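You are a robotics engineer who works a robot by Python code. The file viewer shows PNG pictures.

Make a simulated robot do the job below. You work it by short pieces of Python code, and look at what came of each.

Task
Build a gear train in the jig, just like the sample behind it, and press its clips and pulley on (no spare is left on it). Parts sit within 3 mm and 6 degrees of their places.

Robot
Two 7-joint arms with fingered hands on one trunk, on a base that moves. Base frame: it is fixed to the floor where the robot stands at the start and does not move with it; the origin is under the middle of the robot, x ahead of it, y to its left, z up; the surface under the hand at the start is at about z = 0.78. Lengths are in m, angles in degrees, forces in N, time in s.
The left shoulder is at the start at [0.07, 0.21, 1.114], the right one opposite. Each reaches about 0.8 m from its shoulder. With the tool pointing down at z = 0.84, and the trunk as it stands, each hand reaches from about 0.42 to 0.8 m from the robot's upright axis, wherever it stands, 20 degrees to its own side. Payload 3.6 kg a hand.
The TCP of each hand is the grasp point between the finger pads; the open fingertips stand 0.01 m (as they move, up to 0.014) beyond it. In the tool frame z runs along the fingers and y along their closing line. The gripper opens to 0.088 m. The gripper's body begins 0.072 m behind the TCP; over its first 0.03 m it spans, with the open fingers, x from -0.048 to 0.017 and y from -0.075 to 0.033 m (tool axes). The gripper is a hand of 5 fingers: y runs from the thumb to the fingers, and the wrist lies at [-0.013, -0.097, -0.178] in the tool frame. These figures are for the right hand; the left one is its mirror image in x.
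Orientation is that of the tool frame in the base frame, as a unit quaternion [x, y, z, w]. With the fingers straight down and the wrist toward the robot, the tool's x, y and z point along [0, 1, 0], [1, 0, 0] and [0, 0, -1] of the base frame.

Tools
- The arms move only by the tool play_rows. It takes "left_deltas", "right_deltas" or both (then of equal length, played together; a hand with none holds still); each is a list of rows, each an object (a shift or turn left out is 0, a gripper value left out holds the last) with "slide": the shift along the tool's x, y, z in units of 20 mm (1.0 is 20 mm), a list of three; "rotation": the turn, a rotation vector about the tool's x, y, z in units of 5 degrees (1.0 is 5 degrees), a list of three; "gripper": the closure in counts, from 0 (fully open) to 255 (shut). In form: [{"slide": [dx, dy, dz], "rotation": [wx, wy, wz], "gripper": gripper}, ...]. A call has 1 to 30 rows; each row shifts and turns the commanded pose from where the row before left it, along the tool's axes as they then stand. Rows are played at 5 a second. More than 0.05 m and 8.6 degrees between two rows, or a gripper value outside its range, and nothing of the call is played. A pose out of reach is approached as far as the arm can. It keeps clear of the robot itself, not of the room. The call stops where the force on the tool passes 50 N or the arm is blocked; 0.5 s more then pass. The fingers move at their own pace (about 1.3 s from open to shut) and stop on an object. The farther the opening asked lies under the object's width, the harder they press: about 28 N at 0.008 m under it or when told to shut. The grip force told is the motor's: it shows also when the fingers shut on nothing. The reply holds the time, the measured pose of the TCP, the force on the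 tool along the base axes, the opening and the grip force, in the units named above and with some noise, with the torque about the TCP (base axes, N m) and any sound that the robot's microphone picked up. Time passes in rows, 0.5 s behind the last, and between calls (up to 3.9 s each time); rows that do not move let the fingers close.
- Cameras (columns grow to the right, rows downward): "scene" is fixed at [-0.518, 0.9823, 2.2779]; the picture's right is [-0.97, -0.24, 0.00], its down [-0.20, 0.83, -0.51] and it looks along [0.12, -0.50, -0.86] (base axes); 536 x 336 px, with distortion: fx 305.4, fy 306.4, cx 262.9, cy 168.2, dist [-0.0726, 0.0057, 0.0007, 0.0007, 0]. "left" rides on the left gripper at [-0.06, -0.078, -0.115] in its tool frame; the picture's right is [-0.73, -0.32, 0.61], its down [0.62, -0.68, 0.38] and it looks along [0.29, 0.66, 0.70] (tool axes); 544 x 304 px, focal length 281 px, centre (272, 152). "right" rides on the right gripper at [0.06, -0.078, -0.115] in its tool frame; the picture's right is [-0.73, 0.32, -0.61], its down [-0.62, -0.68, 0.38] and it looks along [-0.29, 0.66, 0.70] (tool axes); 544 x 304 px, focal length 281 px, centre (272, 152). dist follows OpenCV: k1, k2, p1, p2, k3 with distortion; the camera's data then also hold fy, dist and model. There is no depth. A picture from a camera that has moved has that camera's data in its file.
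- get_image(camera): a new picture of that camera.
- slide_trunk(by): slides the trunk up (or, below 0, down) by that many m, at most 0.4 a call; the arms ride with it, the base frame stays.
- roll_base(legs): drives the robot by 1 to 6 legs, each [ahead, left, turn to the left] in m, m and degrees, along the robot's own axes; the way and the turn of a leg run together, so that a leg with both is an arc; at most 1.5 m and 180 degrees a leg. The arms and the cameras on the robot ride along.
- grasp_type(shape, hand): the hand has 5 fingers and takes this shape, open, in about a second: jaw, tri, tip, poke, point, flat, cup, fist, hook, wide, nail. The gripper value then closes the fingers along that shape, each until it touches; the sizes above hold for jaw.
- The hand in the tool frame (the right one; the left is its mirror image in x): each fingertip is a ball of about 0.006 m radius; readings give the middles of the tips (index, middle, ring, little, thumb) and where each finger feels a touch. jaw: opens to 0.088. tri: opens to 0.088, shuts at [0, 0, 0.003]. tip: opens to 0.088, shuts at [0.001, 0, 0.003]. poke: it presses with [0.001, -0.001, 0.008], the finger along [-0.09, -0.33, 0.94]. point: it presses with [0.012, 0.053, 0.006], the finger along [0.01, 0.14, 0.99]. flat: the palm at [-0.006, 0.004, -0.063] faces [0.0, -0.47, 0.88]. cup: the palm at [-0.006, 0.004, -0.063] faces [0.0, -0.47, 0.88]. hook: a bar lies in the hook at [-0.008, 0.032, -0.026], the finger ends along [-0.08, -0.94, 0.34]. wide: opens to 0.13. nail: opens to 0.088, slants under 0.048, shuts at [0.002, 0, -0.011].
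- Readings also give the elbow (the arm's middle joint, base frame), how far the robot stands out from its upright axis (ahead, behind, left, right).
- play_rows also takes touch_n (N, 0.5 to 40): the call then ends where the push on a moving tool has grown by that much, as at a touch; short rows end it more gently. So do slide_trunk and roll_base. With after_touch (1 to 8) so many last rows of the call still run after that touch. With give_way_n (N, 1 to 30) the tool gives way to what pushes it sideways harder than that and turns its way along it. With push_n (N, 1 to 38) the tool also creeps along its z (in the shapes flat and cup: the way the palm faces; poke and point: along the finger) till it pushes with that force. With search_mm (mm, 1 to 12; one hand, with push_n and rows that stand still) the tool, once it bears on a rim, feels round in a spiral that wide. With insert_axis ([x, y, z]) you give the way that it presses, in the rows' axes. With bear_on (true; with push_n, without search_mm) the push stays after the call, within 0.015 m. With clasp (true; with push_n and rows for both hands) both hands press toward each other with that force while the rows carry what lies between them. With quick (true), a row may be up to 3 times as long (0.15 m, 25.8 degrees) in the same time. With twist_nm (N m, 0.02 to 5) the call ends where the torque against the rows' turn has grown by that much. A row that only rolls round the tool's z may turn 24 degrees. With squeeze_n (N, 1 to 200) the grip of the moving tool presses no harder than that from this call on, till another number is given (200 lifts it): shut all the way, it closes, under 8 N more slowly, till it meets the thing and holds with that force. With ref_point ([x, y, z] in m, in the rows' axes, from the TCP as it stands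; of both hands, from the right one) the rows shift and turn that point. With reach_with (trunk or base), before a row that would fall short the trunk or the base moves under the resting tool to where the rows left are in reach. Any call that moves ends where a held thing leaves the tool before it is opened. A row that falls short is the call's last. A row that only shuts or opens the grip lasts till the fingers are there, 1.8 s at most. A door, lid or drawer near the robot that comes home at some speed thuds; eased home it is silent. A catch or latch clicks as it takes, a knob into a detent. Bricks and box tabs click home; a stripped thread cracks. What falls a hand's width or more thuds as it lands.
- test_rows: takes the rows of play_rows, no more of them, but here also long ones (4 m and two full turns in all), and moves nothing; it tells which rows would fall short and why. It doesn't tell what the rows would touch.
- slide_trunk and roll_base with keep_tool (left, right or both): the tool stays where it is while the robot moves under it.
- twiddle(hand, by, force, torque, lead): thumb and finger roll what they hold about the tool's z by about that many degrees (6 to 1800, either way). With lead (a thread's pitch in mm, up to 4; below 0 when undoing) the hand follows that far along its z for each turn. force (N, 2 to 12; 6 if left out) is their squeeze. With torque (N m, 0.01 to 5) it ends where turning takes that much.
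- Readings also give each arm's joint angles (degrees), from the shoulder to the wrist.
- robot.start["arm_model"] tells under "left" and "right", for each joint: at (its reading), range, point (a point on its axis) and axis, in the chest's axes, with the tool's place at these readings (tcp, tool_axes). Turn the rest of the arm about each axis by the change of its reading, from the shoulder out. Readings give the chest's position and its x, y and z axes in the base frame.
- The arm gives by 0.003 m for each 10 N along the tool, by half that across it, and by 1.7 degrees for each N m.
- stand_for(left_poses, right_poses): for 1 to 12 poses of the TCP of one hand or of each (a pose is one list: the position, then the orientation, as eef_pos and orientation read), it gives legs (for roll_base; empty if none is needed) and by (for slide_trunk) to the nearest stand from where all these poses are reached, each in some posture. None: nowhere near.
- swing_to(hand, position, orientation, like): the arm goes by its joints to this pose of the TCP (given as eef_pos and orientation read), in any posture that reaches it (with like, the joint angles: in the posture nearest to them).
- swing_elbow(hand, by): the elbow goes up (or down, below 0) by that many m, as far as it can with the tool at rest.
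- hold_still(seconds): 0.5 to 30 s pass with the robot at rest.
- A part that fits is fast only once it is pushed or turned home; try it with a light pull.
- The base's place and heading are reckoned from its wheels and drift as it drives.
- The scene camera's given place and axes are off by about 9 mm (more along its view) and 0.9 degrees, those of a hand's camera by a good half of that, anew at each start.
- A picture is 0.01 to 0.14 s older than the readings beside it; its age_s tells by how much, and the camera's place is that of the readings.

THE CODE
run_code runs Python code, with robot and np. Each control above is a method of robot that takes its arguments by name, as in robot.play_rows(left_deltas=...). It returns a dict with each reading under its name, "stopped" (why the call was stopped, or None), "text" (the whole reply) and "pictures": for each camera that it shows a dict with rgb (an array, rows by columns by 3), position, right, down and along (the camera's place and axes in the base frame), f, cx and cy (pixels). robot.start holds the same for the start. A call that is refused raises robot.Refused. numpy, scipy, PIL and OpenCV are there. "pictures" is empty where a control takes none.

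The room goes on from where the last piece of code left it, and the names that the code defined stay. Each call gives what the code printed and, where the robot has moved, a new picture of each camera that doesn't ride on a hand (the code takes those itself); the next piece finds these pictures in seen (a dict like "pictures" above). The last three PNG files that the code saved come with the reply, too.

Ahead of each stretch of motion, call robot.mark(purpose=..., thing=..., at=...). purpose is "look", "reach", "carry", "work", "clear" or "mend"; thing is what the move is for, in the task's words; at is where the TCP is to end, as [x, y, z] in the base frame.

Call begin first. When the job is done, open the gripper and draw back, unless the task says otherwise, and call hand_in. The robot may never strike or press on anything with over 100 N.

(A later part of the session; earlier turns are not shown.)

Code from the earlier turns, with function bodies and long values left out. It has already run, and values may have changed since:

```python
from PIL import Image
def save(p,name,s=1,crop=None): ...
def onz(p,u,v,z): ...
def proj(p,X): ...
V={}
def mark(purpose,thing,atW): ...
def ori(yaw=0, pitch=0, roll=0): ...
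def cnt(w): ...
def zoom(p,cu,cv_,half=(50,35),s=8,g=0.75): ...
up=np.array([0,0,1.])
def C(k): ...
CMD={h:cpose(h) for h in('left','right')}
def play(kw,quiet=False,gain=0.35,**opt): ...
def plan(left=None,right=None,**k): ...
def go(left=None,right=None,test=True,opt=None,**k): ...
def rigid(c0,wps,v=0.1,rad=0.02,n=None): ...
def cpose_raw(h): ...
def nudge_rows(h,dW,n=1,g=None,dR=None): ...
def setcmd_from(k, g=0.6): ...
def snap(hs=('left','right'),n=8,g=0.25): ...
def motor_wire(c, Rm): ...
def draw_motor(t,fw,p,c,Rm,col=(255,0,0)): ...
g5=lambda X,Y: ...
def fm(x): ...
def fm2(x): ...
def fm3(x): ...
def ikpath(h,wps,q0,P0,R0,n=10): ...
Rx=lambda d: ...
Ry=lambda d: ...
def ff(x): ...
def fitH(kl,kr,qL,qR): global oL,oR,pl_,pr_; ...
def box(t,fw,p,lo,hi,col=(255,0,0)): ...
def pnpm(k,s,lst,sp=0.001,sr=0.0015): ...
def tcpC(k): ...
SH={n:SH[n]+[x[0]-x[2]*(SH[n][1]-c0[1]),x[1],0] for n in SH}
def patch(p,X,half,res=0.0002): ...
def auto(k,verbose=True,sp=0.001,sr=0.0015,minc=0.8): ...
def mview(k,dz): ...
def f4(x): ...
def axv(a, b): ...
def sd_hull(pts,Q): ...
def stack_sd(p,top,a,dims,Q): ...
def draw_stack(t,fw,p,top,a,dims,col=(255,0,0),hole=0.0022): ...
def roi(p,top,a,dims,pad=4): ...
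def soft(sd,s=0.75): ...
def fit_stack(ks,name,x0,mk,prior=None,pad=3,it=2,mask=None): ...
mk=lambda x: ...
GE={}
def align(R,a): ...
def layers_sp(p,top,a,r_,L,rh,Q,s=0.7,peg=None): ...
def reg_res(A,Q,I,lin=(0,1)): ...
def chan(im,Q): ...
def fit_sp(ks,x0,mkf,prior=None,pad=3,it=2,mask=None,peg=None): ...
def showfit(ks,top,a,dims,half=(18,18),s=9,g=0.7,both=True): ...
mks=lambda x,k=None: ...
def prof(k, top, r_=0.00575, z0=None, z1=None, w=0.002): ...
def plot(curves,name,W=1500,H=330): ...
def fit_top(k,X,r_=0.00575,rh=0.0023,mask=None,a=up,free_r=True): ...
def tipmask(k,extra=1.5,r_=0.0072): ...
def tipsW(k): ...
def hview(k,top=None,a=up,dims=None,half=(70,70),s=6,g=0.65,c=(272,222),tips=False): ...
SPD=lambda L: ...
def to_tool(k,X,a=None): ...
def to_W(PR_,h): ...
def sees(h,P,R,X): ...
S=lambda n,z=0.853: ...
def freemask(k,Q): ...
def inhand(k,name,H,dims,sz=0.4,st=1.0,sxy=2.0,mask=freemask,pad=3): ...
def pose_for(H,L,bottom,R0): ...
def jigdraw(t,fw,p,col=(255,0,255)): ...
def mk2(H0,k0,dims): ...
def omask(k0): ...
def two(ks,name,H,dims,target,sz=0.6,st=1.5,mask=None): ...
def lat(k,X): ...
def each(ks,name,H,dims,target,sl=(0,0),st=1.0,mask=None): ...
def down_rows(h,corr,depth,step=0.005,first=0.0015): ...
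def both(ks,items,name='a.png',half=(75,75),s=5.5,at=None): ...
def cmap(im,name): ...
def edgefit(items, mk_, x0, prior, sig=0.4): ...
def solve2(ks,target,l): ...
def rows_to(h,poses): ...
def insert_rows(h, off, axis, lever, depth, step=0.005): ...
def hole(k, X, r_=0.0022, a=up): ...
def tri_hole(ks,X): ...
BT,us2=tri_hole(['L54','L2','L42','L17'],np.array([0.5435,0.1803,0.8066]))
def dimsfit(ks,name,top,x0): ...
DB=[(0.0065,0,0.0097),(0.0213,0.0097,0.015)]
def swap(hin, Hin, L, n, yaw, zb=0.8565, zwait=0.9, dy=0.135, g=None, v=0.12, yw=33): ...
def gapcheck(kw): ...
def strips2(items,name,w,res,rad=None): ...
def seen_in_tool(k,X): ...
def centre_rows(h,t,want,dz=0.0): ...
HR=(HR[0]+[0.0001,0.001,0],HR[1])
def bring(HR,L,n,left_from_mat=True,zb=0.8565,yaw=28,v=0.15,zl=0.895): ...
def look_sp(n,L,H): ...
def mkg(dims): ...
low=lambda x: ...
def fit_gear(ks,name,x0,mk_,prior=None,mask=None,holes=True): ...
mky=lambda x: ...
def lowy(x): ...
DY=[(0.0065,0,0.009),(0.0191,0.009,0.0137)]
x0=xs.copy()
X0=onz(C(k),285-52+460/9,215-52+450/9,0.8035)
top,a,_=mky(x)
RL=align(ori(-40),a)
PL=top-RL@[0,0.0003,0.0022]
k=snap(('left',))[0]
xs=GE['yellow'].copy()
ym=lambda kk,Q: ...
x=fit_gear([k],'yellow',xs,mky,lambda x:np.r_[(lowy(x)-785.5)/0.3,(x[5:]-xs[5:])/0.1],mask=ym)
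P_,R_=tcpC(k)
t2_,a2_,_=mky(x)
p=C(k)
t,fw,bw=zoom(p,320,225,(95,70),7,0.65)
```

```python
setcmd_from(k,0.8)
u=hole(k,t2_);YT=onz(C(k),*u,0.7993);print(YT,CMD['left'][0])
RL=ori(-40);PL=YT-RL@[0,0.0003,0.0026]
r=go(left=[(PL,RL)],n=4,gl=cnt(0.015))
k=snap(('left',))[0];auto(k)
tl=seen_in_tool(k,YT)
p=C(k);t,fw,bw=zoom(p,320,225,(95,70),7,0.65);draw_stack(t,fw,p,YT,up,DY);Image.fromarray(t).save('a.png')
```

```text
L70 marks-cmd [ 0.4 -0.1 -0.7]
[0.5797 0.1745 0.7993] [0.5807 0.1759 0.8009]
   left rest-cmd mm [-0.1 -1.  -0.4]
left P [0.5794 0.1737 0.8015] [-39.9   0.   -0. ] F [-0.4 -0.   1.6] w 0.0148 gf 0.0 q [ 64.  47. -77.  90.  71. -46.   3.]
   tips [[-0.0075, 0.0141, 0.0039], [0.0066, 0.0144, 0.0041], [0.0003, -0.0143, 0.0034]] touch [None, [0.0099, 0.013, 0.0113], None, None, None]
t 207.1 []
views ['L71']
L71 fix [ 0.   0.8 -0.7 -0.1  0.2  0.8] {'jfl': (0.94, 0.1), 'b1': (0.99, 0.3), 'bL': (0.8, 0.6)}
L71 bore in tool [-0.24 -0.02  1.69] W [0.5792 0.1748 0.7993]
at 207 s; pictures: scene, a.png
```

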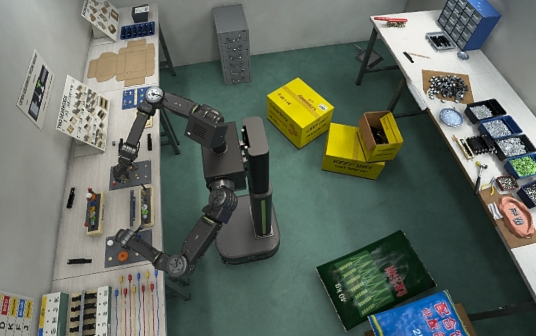

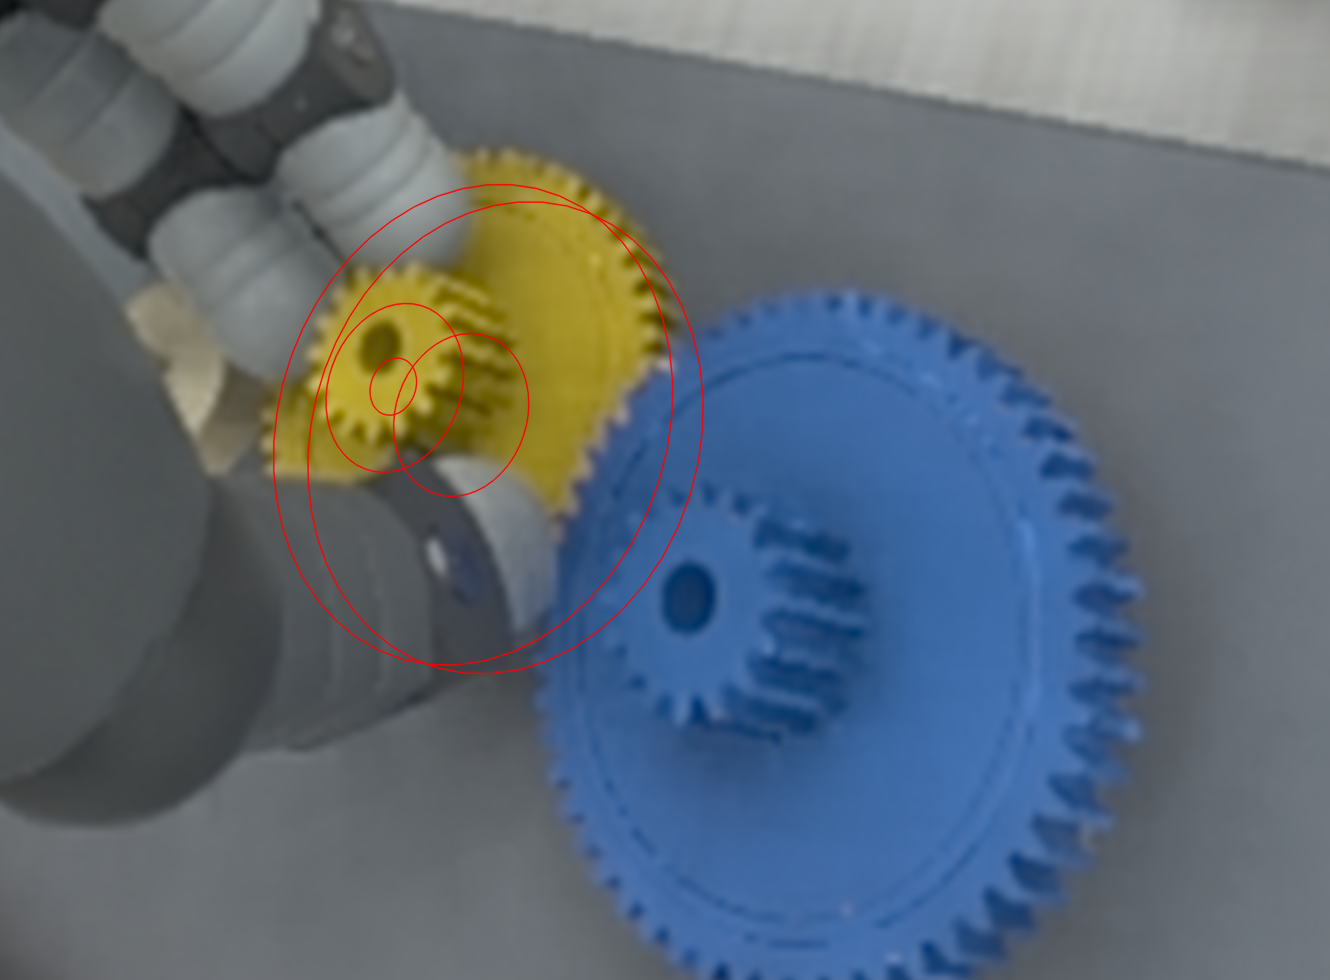

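```python
X0=onz(p,*bw((380,346)),0.7993);u=hole(k,X0);YT=onz(p,*u,0.7993);tl=seen_in_tool(k,YT)
mkb=lambda x:(x[:3]/1000,axv(x[3],x[4]),[(0.0065,0,0.009),(0.0213,0.009,0.0137)])
X0=onz(p,*bw((688,598)),0.8067)
xb=fit_gear([k],'blue',[*(X0*1000),0,0],mkb,mask=lambda kk,Q:Q[:,0]>307);print(np.round(xb,1),BT)
t,fw,bw=zoom(p,320,225,(95,75),7,0.65);draw_stack(t,fw,p,YT,up,DY);draw_stack(t,fw,p,*mkb(xb),(255,255,0));Image.fromarray(t).save('a.png')
```

```text
L71 bore in tool [-0.55  4.11  1.69] W [0.5822 0.172  0.7993]
[543.5 180.5 811.5  12.4   2.7] [0.5434 0.1801 0.8067]
at 207 s; pictures: a.png
```

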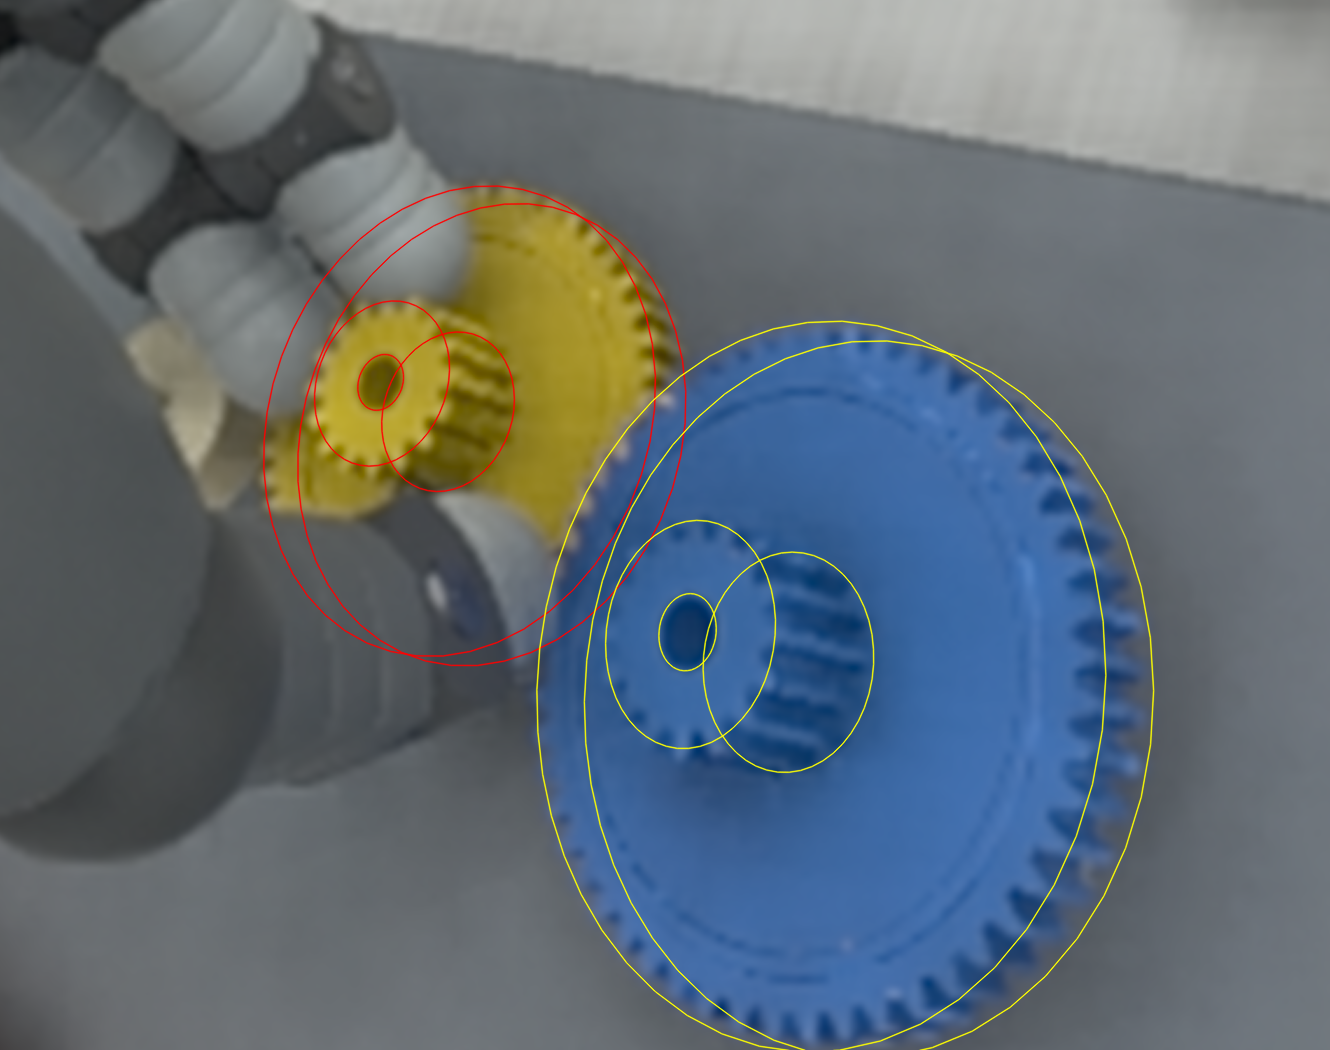

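```python
setcmd_from(k,0.8)
rows=[{'slide':[-0.0005/0.02,0.0036/0.02,-0.0007/0.02]},{'slide':[0,0,0.0015/0.02]},{},{'gripper':255}]
r=play({'left_deltas':rows},squeeze_n=4)
k=snap(('left',))[0];auto(k)
P_,R_=tcpC(k);X0=P_+R_@[0,0.0005,0.0013];X0[2]=0.7993;tl=seen_in_tool(k,X0)
Image.fromarray(hview(k,P_+R_@tl,up,DY,half=(52,52),s=9,c=(285,215))).save('a.png')
```

```text
L71 marks-cmd [-0.   0.7 -0.8]
   left rest-cmd mm [-1.3 -0.3 -0.3]
left P [0.5805 0.1719 0.8   ] [-39.9  -0.1  -0.1] F [-0.1 -0.   1.4] w 0.0067 gf 3.8 q [ 64.  46. -77.  89.  70. -47.   3.]
   tips [[-0.0069, 0.0088, 0.0035], [0.0067, 0.0082, 0.0026], [0.0005, -0.0093, 0.0026]] touch [[-0.0044, 0.0067, 0.0038], [0.0041, 0.0064, 0.0028], None, None, [-0.001, -0.0056, 0.0036]]
t 208.8 []
views ['L72']
L72 fix [ 0.2  0.3  0.  -0.3  0.   0.5] {'jfl': (0.97, 0.1), 'b1': (0.99, 0.2), 'bL': (0.86, 0.4)}
L72 bore in tool [0.1  2.28 0.89] W [0.5832 0.1709 0.7993]
at 209 s; pictures: scene, a.png
```

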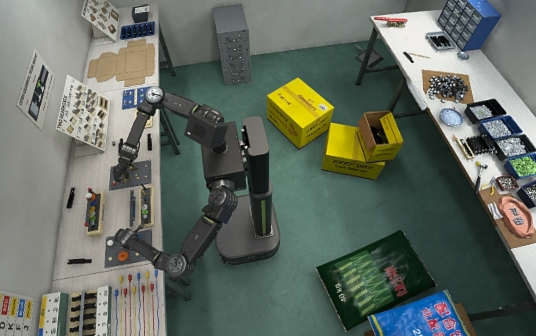

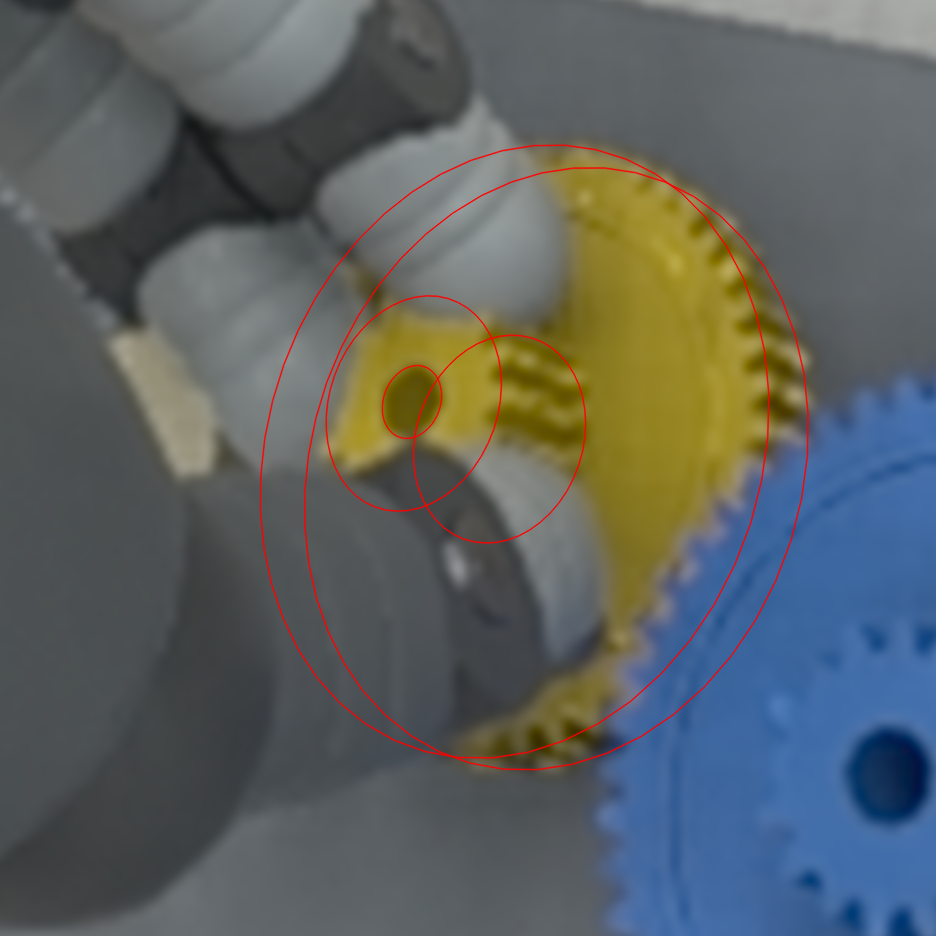

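```python
setcmd_from(k)
HL=(np.array([0.0001,0.0015,0.0002]),np.array([0,0,-1.]))
P0,R0=CMD['left']
mark('mend','yellow gear',P0+[0.002,-0.016,0.025])
r=go(left=[(P0+[0,0,0.0015],R0),(P0+[0.002,-0.012,0.002],R0),(P0+[0.002,-0.014,0.025],R0)],v=0.04,rad=0.003)
k=snap(('left',))[0];auto(k)
P_,R_=tcpC(k)
Image.fromarray(hview(k,*to_W((P_,R_),HL),DY,half=(52,52),s=9,c=(285,215))).save('a.png');save(V[k],'b.png',2)
```

```text
L72 marks-cmd [ 0.   0.3 -0. ]
   left rest-cmd mm [ 1.3  1.1 -0.8]
left P [0.5846 0.1593 0.8244] [-39.9   0.1  -0.1] F [-0.4 -0.7 -0.2] w 0.0067 gf 3.4 q [ 66.  45. -76.  91.  70. -50.   5.]
   tips [[-0.0069, 0.0088, 0.0035], [0.0067, 0.0082, 0.0026], [0.0005, -0.0093, 0.0026]] touch [[-0.0045, 0.0055, 0.0033], [0.0042, 0.0058, 0.0029], None, None, [0.0001, -0.0051, 0.0033]]
t 210.8 []
views ['L73']
L73 fix [ 0.   0.5  0.1 -0.4  0.   0.3] {'jfl': (0.94, 0.1), 'b1': (0.99, 0.1), 'b2': (0.99, 0.2), 'bL': (0.83, 0.8)}
at 211 s; pictures: scene, a.png, b.png
```

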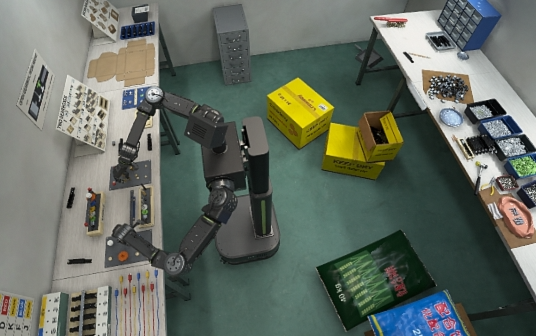

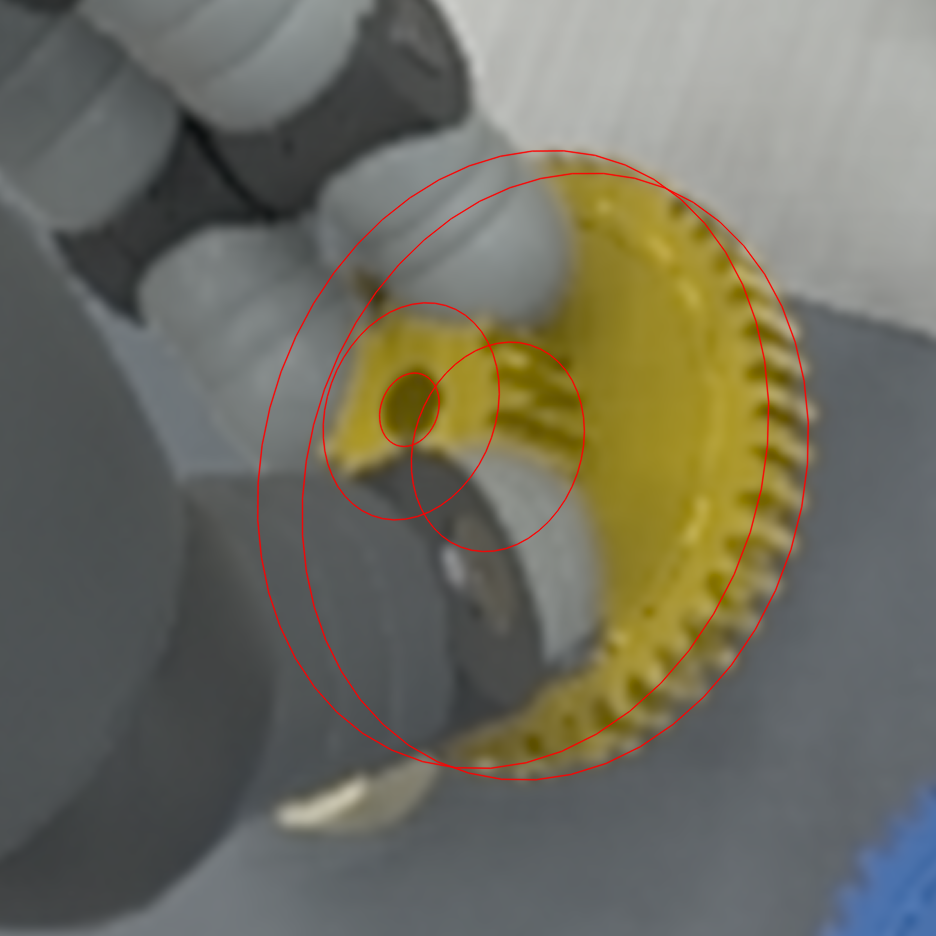

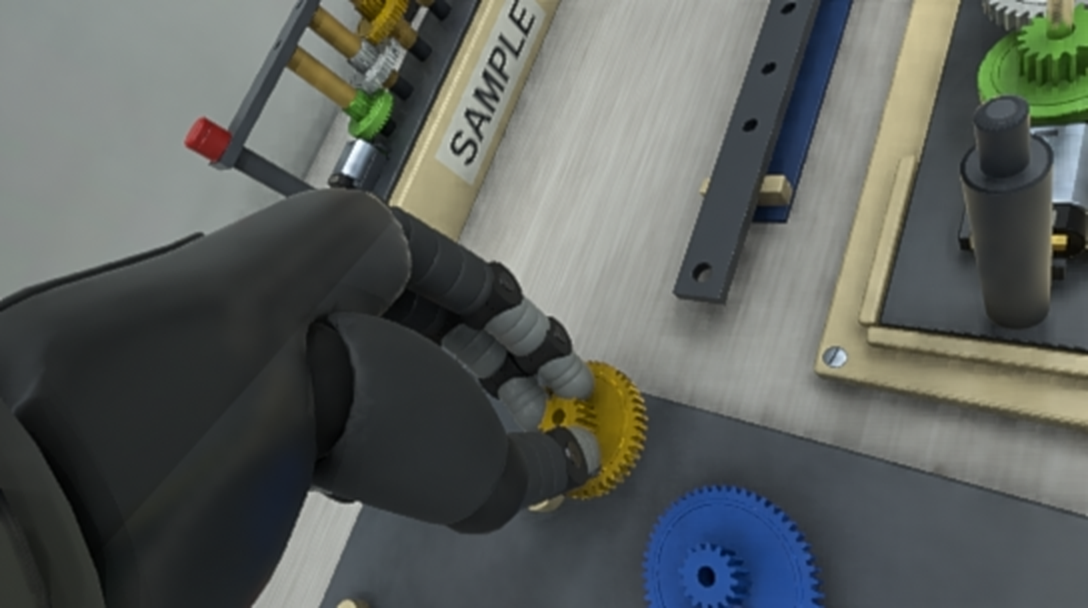

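```python
setcmd_from(k)
PR,RR=pose_for(HR,0.016,S('s3',0.8565),ori(28));P0,R0=CMD['left']
mark('carry','spacer',PR)
r=go(left=[(np.array([0.565,0.152,0.882]),ori(-36)),(np.array([0.514,0.136,0.895]),ori(-33))],right=[(PR+[0.006,-0.012,0.016],RR),(PR,RR)],v=0.1,rad=0.02)
ks=look_sp('s3',0.016,HR)
P_,R_=tcpC(ks[0]);Image.fromarray(np.hstack([hview(ks[0],*to_W((P_,R_),HL),DY,half=(42,42),s=8,c=(285,215)),hview(ks[1],*to_W(tcpC(ks[1]),HR),SPD(0.016),half=(42,42),s=8,c=(259,215))])).save('a.png')
```

```text
L73 marks-cmd [ 0.2  0.7 -0. ]
   left rest-cmd mm [-1.2 -1.   1.5]   right rest-cmd mm [0.9 0.5 0.4]
left P [0.5128 0.135  0.8965] [-33.4   0.1   0.2] F [-0.   0.4  0.6] w 0.0066 gf 4.0 q [ 70.  52. -74. 115.  60. -62.  31.]
   tips [[-0.0078, 0.0107, 0.0029], [0.0071, 0.0105, 0.0034], [0.0005, -0.0093, 0.0026]] touch [[-0.005, 0.0065, 0.0028], [0.0041, 0.0064, 0.0024], None, None, [0.0002, -0.0042, 0.0032]]
right P [0.4989 0.0006 0.8701] [27.8  0.2  0.3] F [0.9 0.3 0. ] w 0.0061 gf 3.9 q [  98.   27. -113.  111. -128.   52. -106.]
   tips [[0.0073, 0.0084, 0.0027], [-0.0086, 0.0096, 0.0034], [0.0001, -0.0089, 0.0021]] touch [[0.0042, 0.0054, 0.0029], [-0.0055, 0.0058, 0.0035], None, None, [0.0, -0.0041, 0.0018]]
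t 214.3 []
views ['L74', 'R74']
middle columns [200, 601] mm/px 0.06999999999999999
model top [0.0002 0.0007 0.8724]
at 214 s; pictures: scene, b.png, a.png
```

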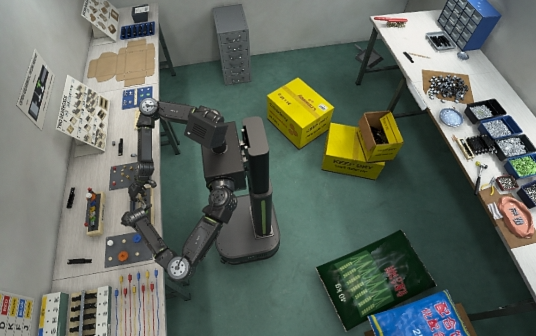

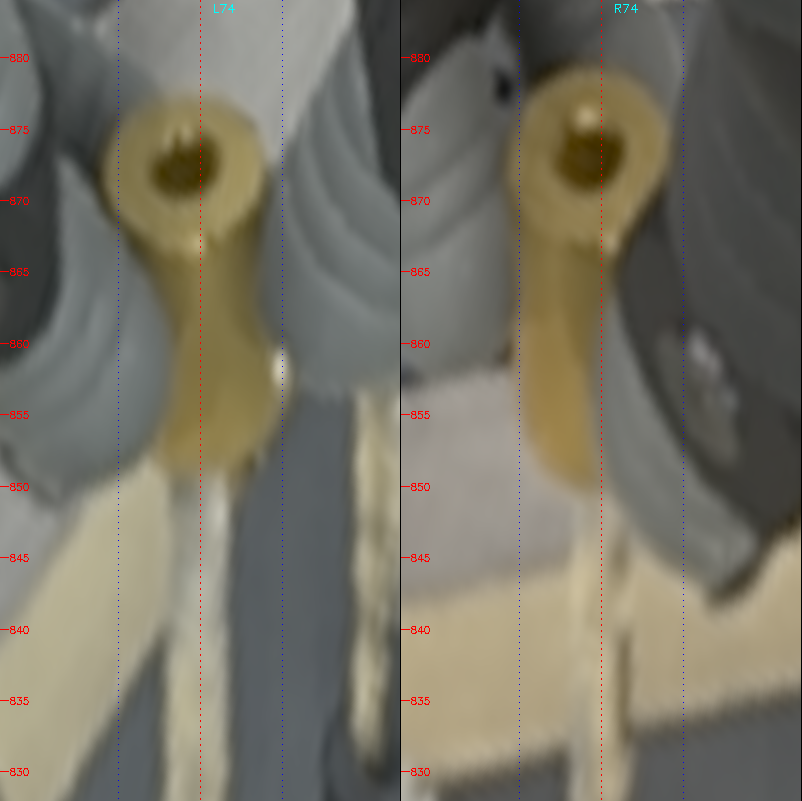

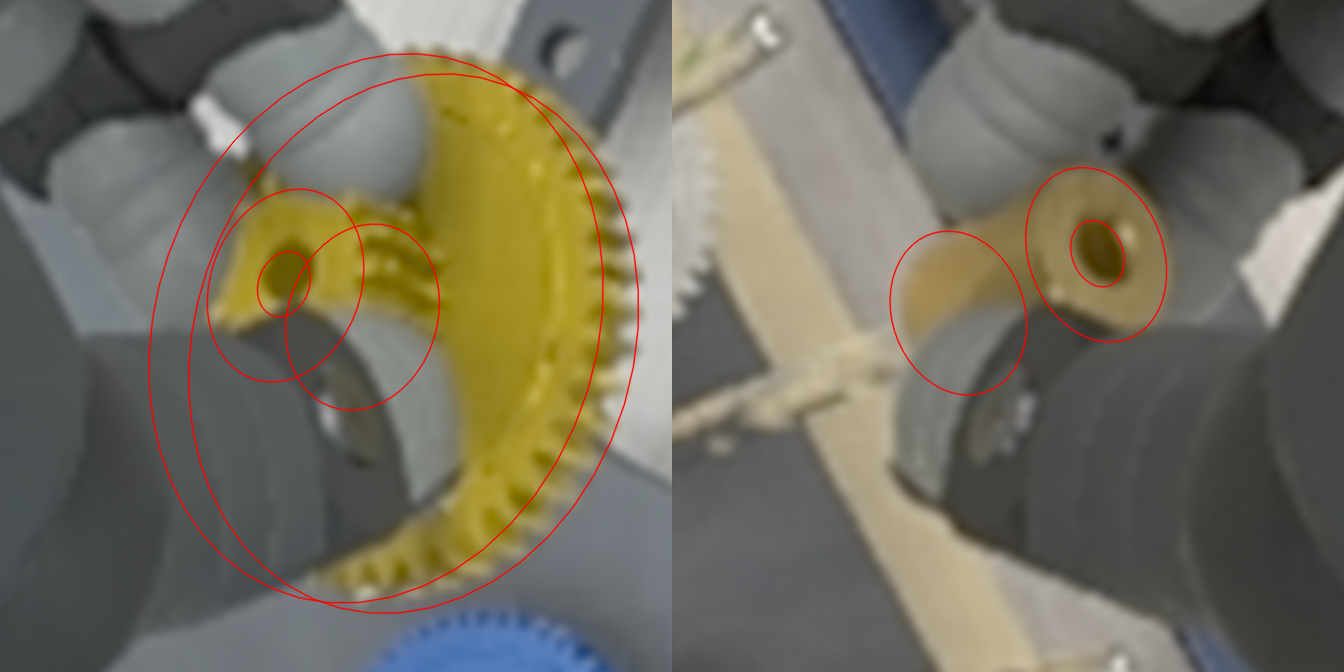

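```python
ob=solve2(ks,S('s3'),(0.05,-0.2));ot=solve2(ks,S('s3'),(-0.85,-0.8));print(ob,ot)
mark('carry','spacer',np.r_[SH['s3'][:2],0.833])
r=play({'right_deltas':insert_rows('right',ob,ot-ob+up*0.016,0.0132,0.037)},touch_n=2.5)
ks=snap()
for k in ks: auto(k,verbose=False)
both(ks,[],at=S('s3',0.83),half=(60,60),s=6)
```

```text
[-0.0002  0.0002  0.    ] [0.0005 0.0007 0.    ]
   right rest-cmd mm [-1.5 -0.7 -0.2]
right P [ 0.4965 -0.0011  0.8327] [27.8  0.1  3.5] F [0.6 0.6 0.1] w 0.0069 gf 3.2 q [  93.   27. -115.  111. -141.   51. -100.]
   tips [[0.0063, 0.009, 0.003], [-0.0086, 0.0096, 0.0034], [0.0001, -0.0089, 0.0021]] touch [[0.0049, 0.0058, 0.0028], [-0.0038, 0.0062, 0.0027], None, None, [-0.0006, -0.0048, 0.0025]]
t 217.1 []
views ['L75', 'R75']
at 217 s; pictures: scene, a.png
```

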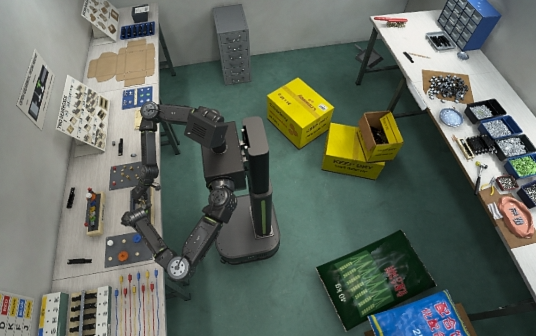

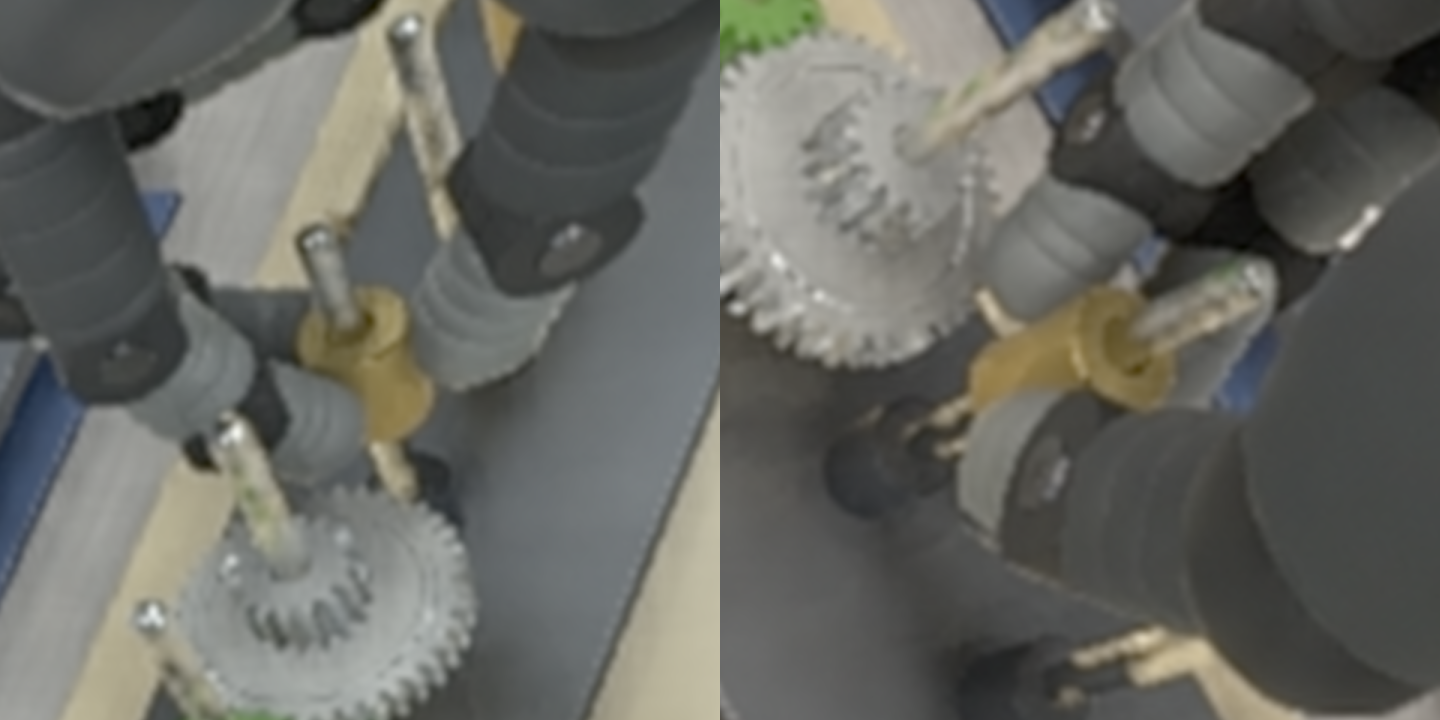

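```python
setcmd_from(ks[0]);setcmd_from(ks[1])
mark('clear','spacer',CMD['right'][0]+[0,0,0.04])
r=play({'right_deltas':[{'gripper':cnt(0.017)}]},squeeze_n=4)
k_=snap(('left',))[0];auto(k_,verbose=False);chk=zoom(C(k_),*proj(C(k_),S('s3',0.815)),(45,45),6,0.65);draw_stack(chk[0],chk[1],C(k_),S('s3',0.818),up,SPD(0.016));Image.fromarray(chk[0]).save('c.png')
assert not r.get('right_touch') or not any(r['right_touch'])
HL=(HL[0]+[0,0.0008,0],HL[1])
kw,Pi=swap('left',HL,0.0137,'s3',-28);print(gapcheck(kw),robot.test_rows(**kw)['text'][:25])
mark('carry','yellow gear',Pi);r=play(kw)
def look_gear(n,H,dims):
    ks=snap()
    for k in ks: auto(k,verbose=False)
    R_=dims[-1][0]
    both(ks,[(*to_W(tcpC(ks[0]),H),dims)],at=S(n,0.858),half=(58,58),s=7)
    strips2([(k,SH[n],0.812,0.872+dims[-1][2]) for k in ks],'b.png',R_+0.004,0.00007,[R_]);print('model top',np.round(to_W(tcpC(ks[0]),H)[0]-S(n,0),4));return ks
ks=look_gear('s3',HL,DY)
```

```text
L75 marks-cmd [-0.2 -0.9  0.4]
R75 marks-cmd [ 0.1 -0.2 -0.1]
   right rest-cmd mm [-1.2 -0.7 -0.1]
right P [ 0.4963 -0.0014  0.8327] [27.8  0.1  3.5] F [-0.6  0.1  0.6] w 0.0168 gf 0.1 q [  93.   27. -115.  111. -141.   51. -100.]
t 218.6 []
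views ['L76']
[136, 136, 136, 144, 154, 158, 161, 164, 165, 158, 145, 138, 135] every row is in reach
lef
   left rest-cmd mm [-1.  -0.  -0.9]   right rest-cmd mm [ 0.3 -1.6 -0.8]
left P [0.4956 0.002  0.8695] [-28.2  -0.   -0.1] F [-0.2  0.7  1.1] w 0.0052 gf 4.2 q [ 77.  30. -87. 111.  47. -69.  58.]
   tips [[-0.0078, 0.0107, 0.0029], [0.008, 0.0103, 0.0018], [0.0003, -0.0079, 0.0025]] touch [[-0.0052, 0.0077, 0.0033], [0.0044, 0.0057, 0.0036], None, None, [0.0001, -0.0027, 0.0033]]
right P [ 0.5093 -0.1356  0.8992] [32.8  0.1 -0. ] F [-0.4 -1.  -0.4] w 0.0169 gf 0.2 q [ 110.   49. -122.  116. -112.   40. -135.]
t 222.6 []
views ['L77', 'R77']
middle columns [330, 991] mm/px 0.06999999999999999
model top [-0.001   0.0005  0.8696]
at 223 s; pictures: scene, c.png, a.png, b.png
```

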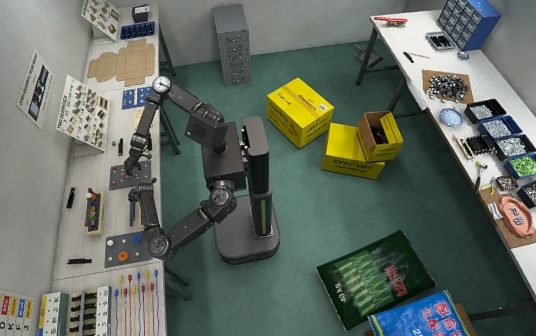

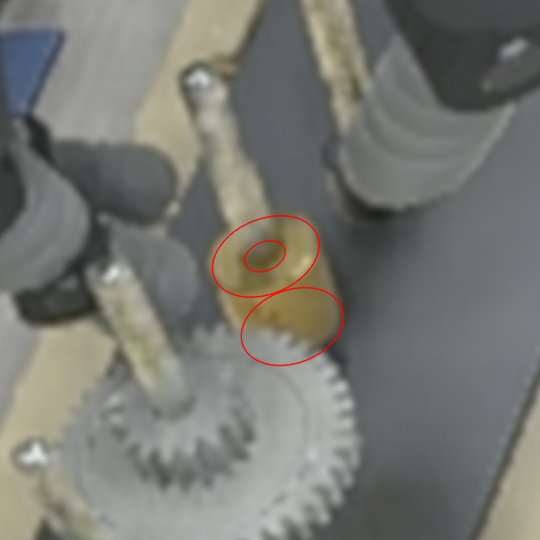

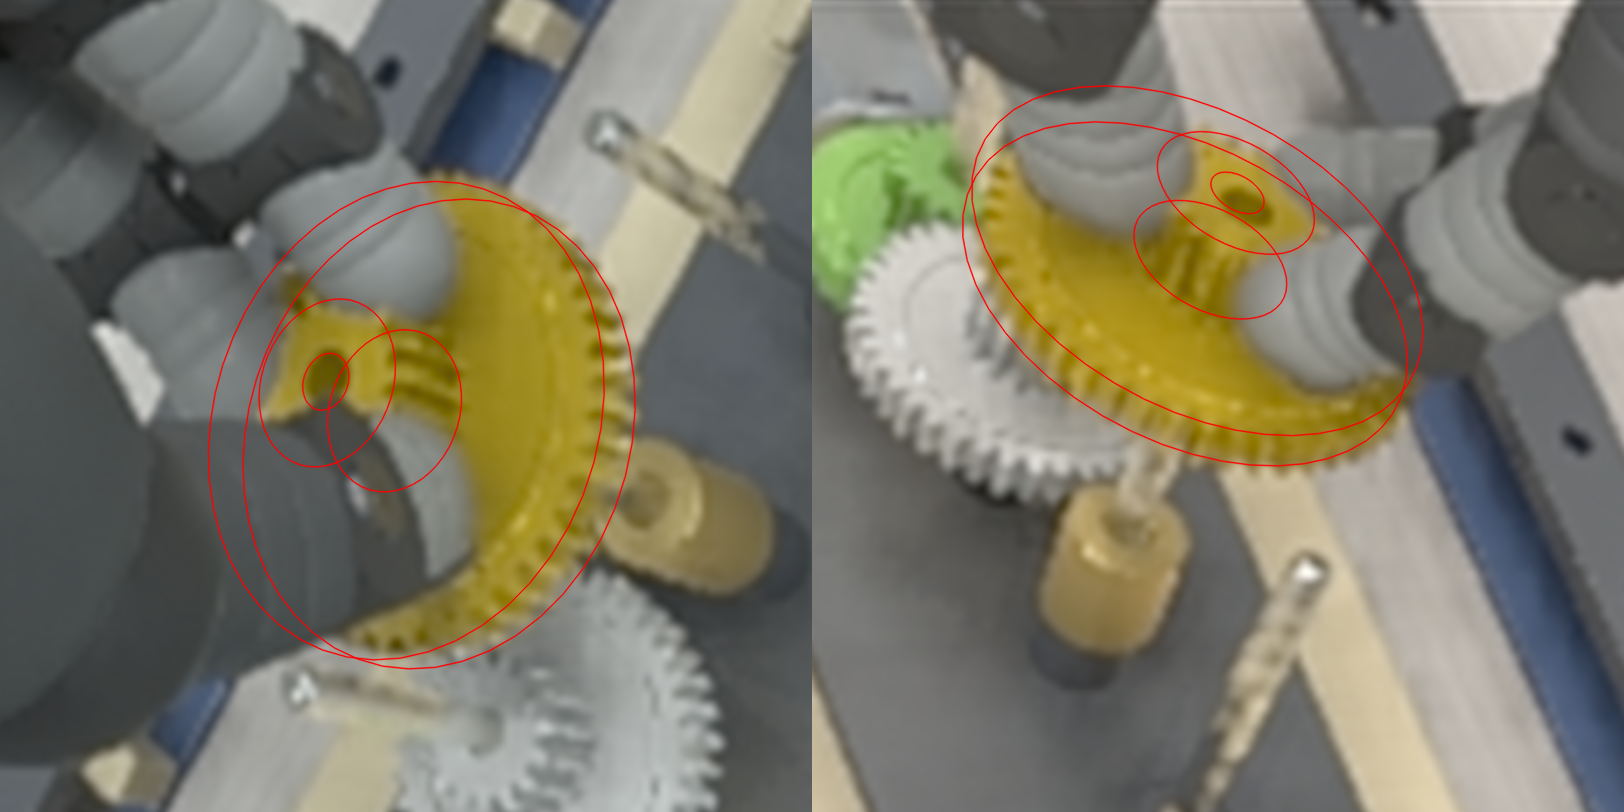

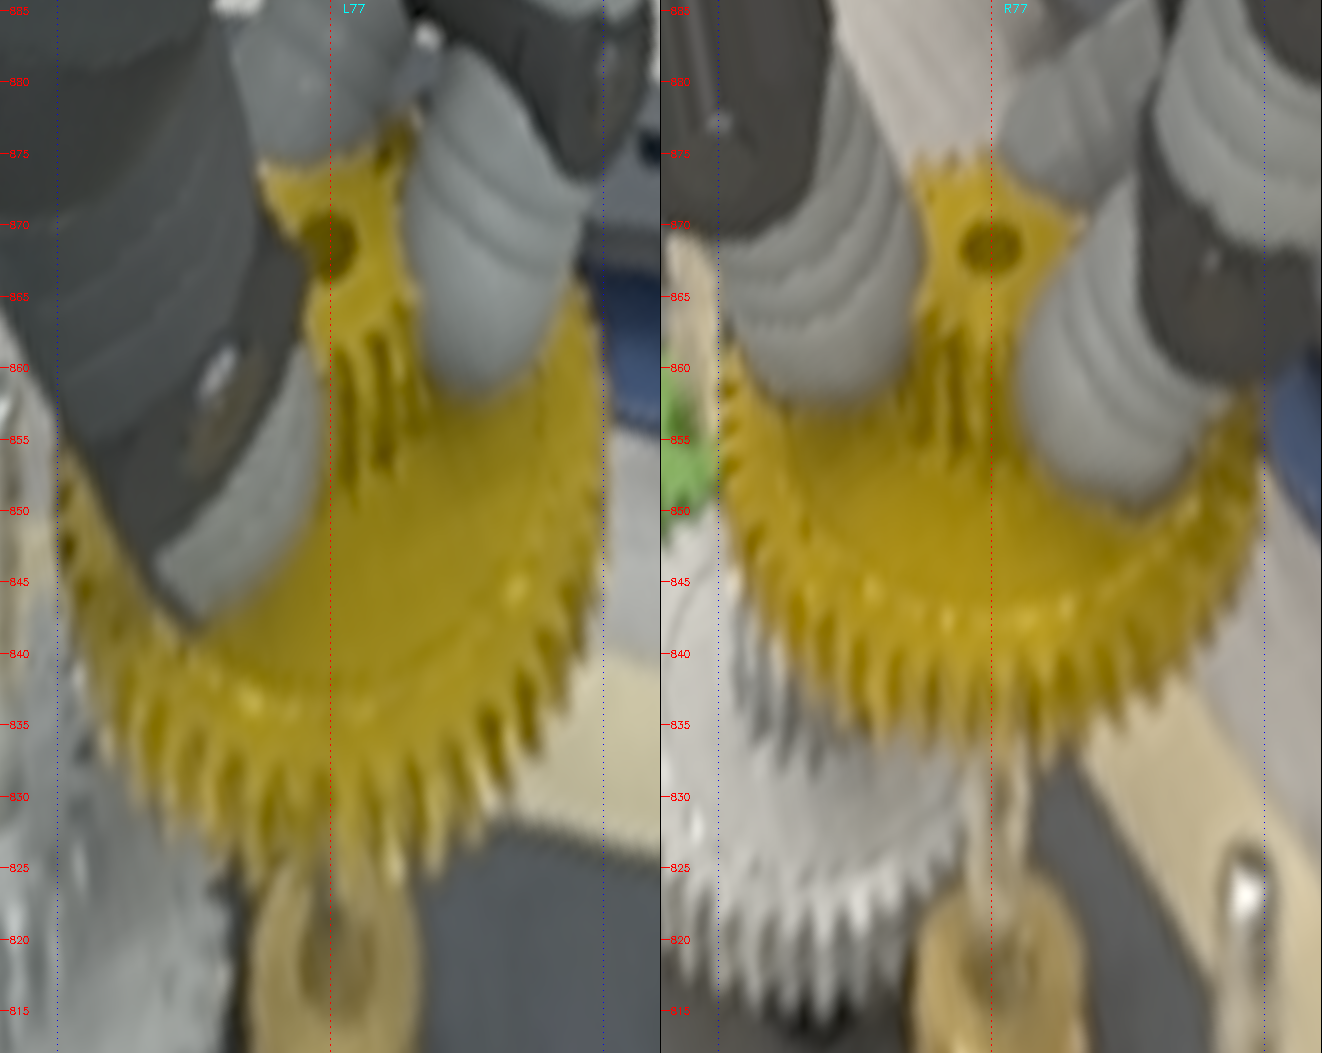

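```python
ob=solve2(ks,S('s3'),(-0.2,-0.5));ot=solve2(ks,S('s3'),(-0.5,-0.45));print(ob,ot)
mark('carry','yellow gear',np.r_[SH['s3'][:2],0.834])
r=play({'left_deltas':insert_rows('left',ob,ot-ob+up*0.014,0.0147,0.0355)},touch_n=2.5)
ks=snap()
for k in ks: auto(k,verbose=False)
both(ks,[(S('s3',0.832),up,DY)],at=S('s3',0.825),half=(60,60),s=7);print(tcpC(ks[0])[0])
```

```text
[-0.0005  0.0001  0.    ] [-0.0002  0.0005  0.    ]
   left rest-cmd mm [ 1.6 -0.3  0.8]
left P [0.498  0.0012 0.8354] [-28.2   1.9   0.2] F [-2.4  1.5 -0.3] w 0.0073 gf 4.3 q [ 73.  29. -89. 109.  41. -68.  59.]
   tips [[-0.0072, 0.0095, 0.0029], [0.0081, 0.0089, 0.0035], [0.0008, -0.0092, 0.0019]] touch [[-0.0039, 0.0055, 0.003], [0.006, 0.0059, 0.0034], None, None, [-0.0006, -0.0064, 0.0044]]
t 225.2 []
views ['L78', 'R78']
[0.497  0.0006 0.8359]
at 225 s; pictures: scene, a.png
```

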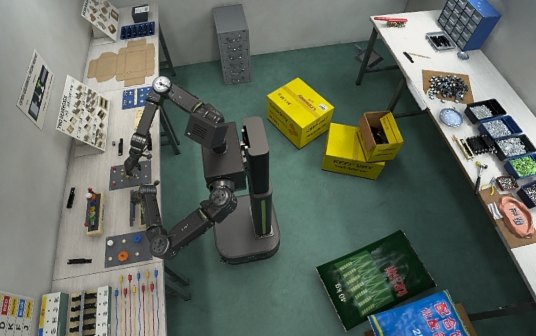

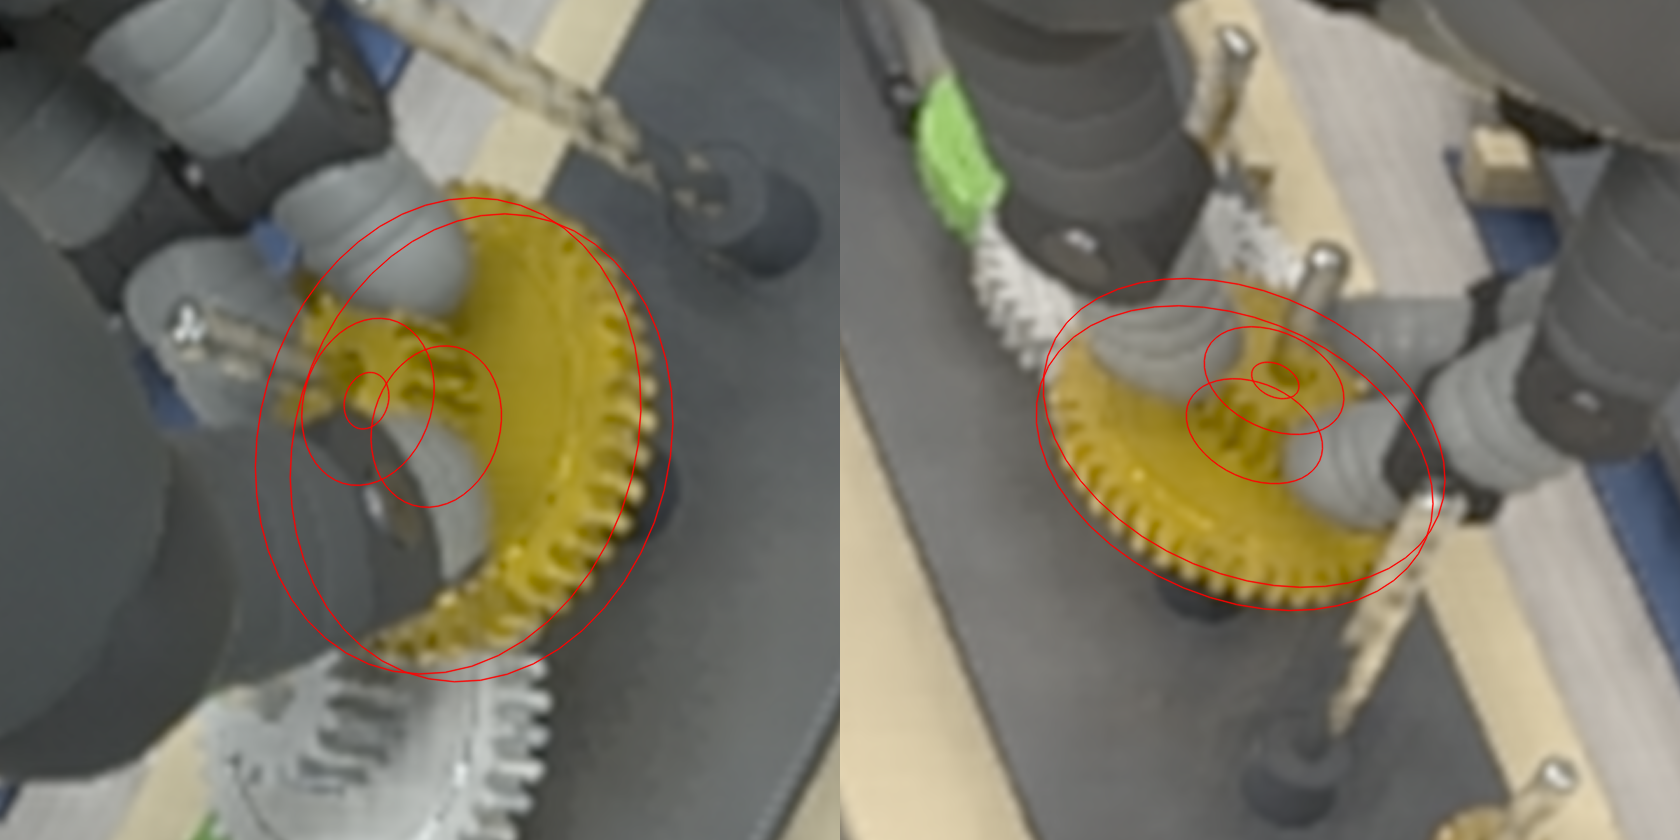

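```python
setcmd_from(ks[0]);setcmd_from(ks[1])
mark('clear','yellow gear',CMD['left'][0]+[0,0,0.05])
r=play({'left_deltas':nudge_rows('left',[-0.0005,0.0004,-0.001],1,cnt(0.018))},squeeze_n=4)
ks=snap()
for k in ks: auto(k)
both(ks,[(S('s3',0.832),up,DY),(S('s4'),up,[(0.0017,0,0.051)],(255,0,255),0)],at=S('s3',0.825),half=(60,60),s=7)
```

```text
L78 marks-cmd [-0.  -0.8  1. ]
R78 marks-cmd [-0.2 -0.8  0.8]
   left rest-cmd mm [ 2.3 -1.9 -0.9]
left P [ 0.4988 -0.0006  0.8336] [-28.1   1.9   0.4] F [-0.6 -0.2 -0.6] w 0.0171 gf 0.3 q [ 73.  29. -89. 109.  40. -68.  59.]
t 226.6 []
views ['L79', 'R79']
L79 fix [-0.5 -0.1  0.2  0.6  0.5 -0.6] {'jnr': (0.97, 0.2), 'mRfl': (0.98, 0.2), 'bL': (0.99, 0.4), 'bR': (0.96, 1.0), 'mRnl': (0.81, 0.1)}
R79 fix [-0.  -0.4  0.4 -0.2 -0.2 -0.1] {'jfr': (0.98, 0.2), 'jnr': (0.99, 0.2), 'b3': (0.99, 0.1), 'b4': (0.99, 0.0), 'b5': (0.99, 0.2), 'bR': (0.99, 0.2), 'mRnl': (1.0, 0.2)}
at 227 s; pictures: scene, a.png
```

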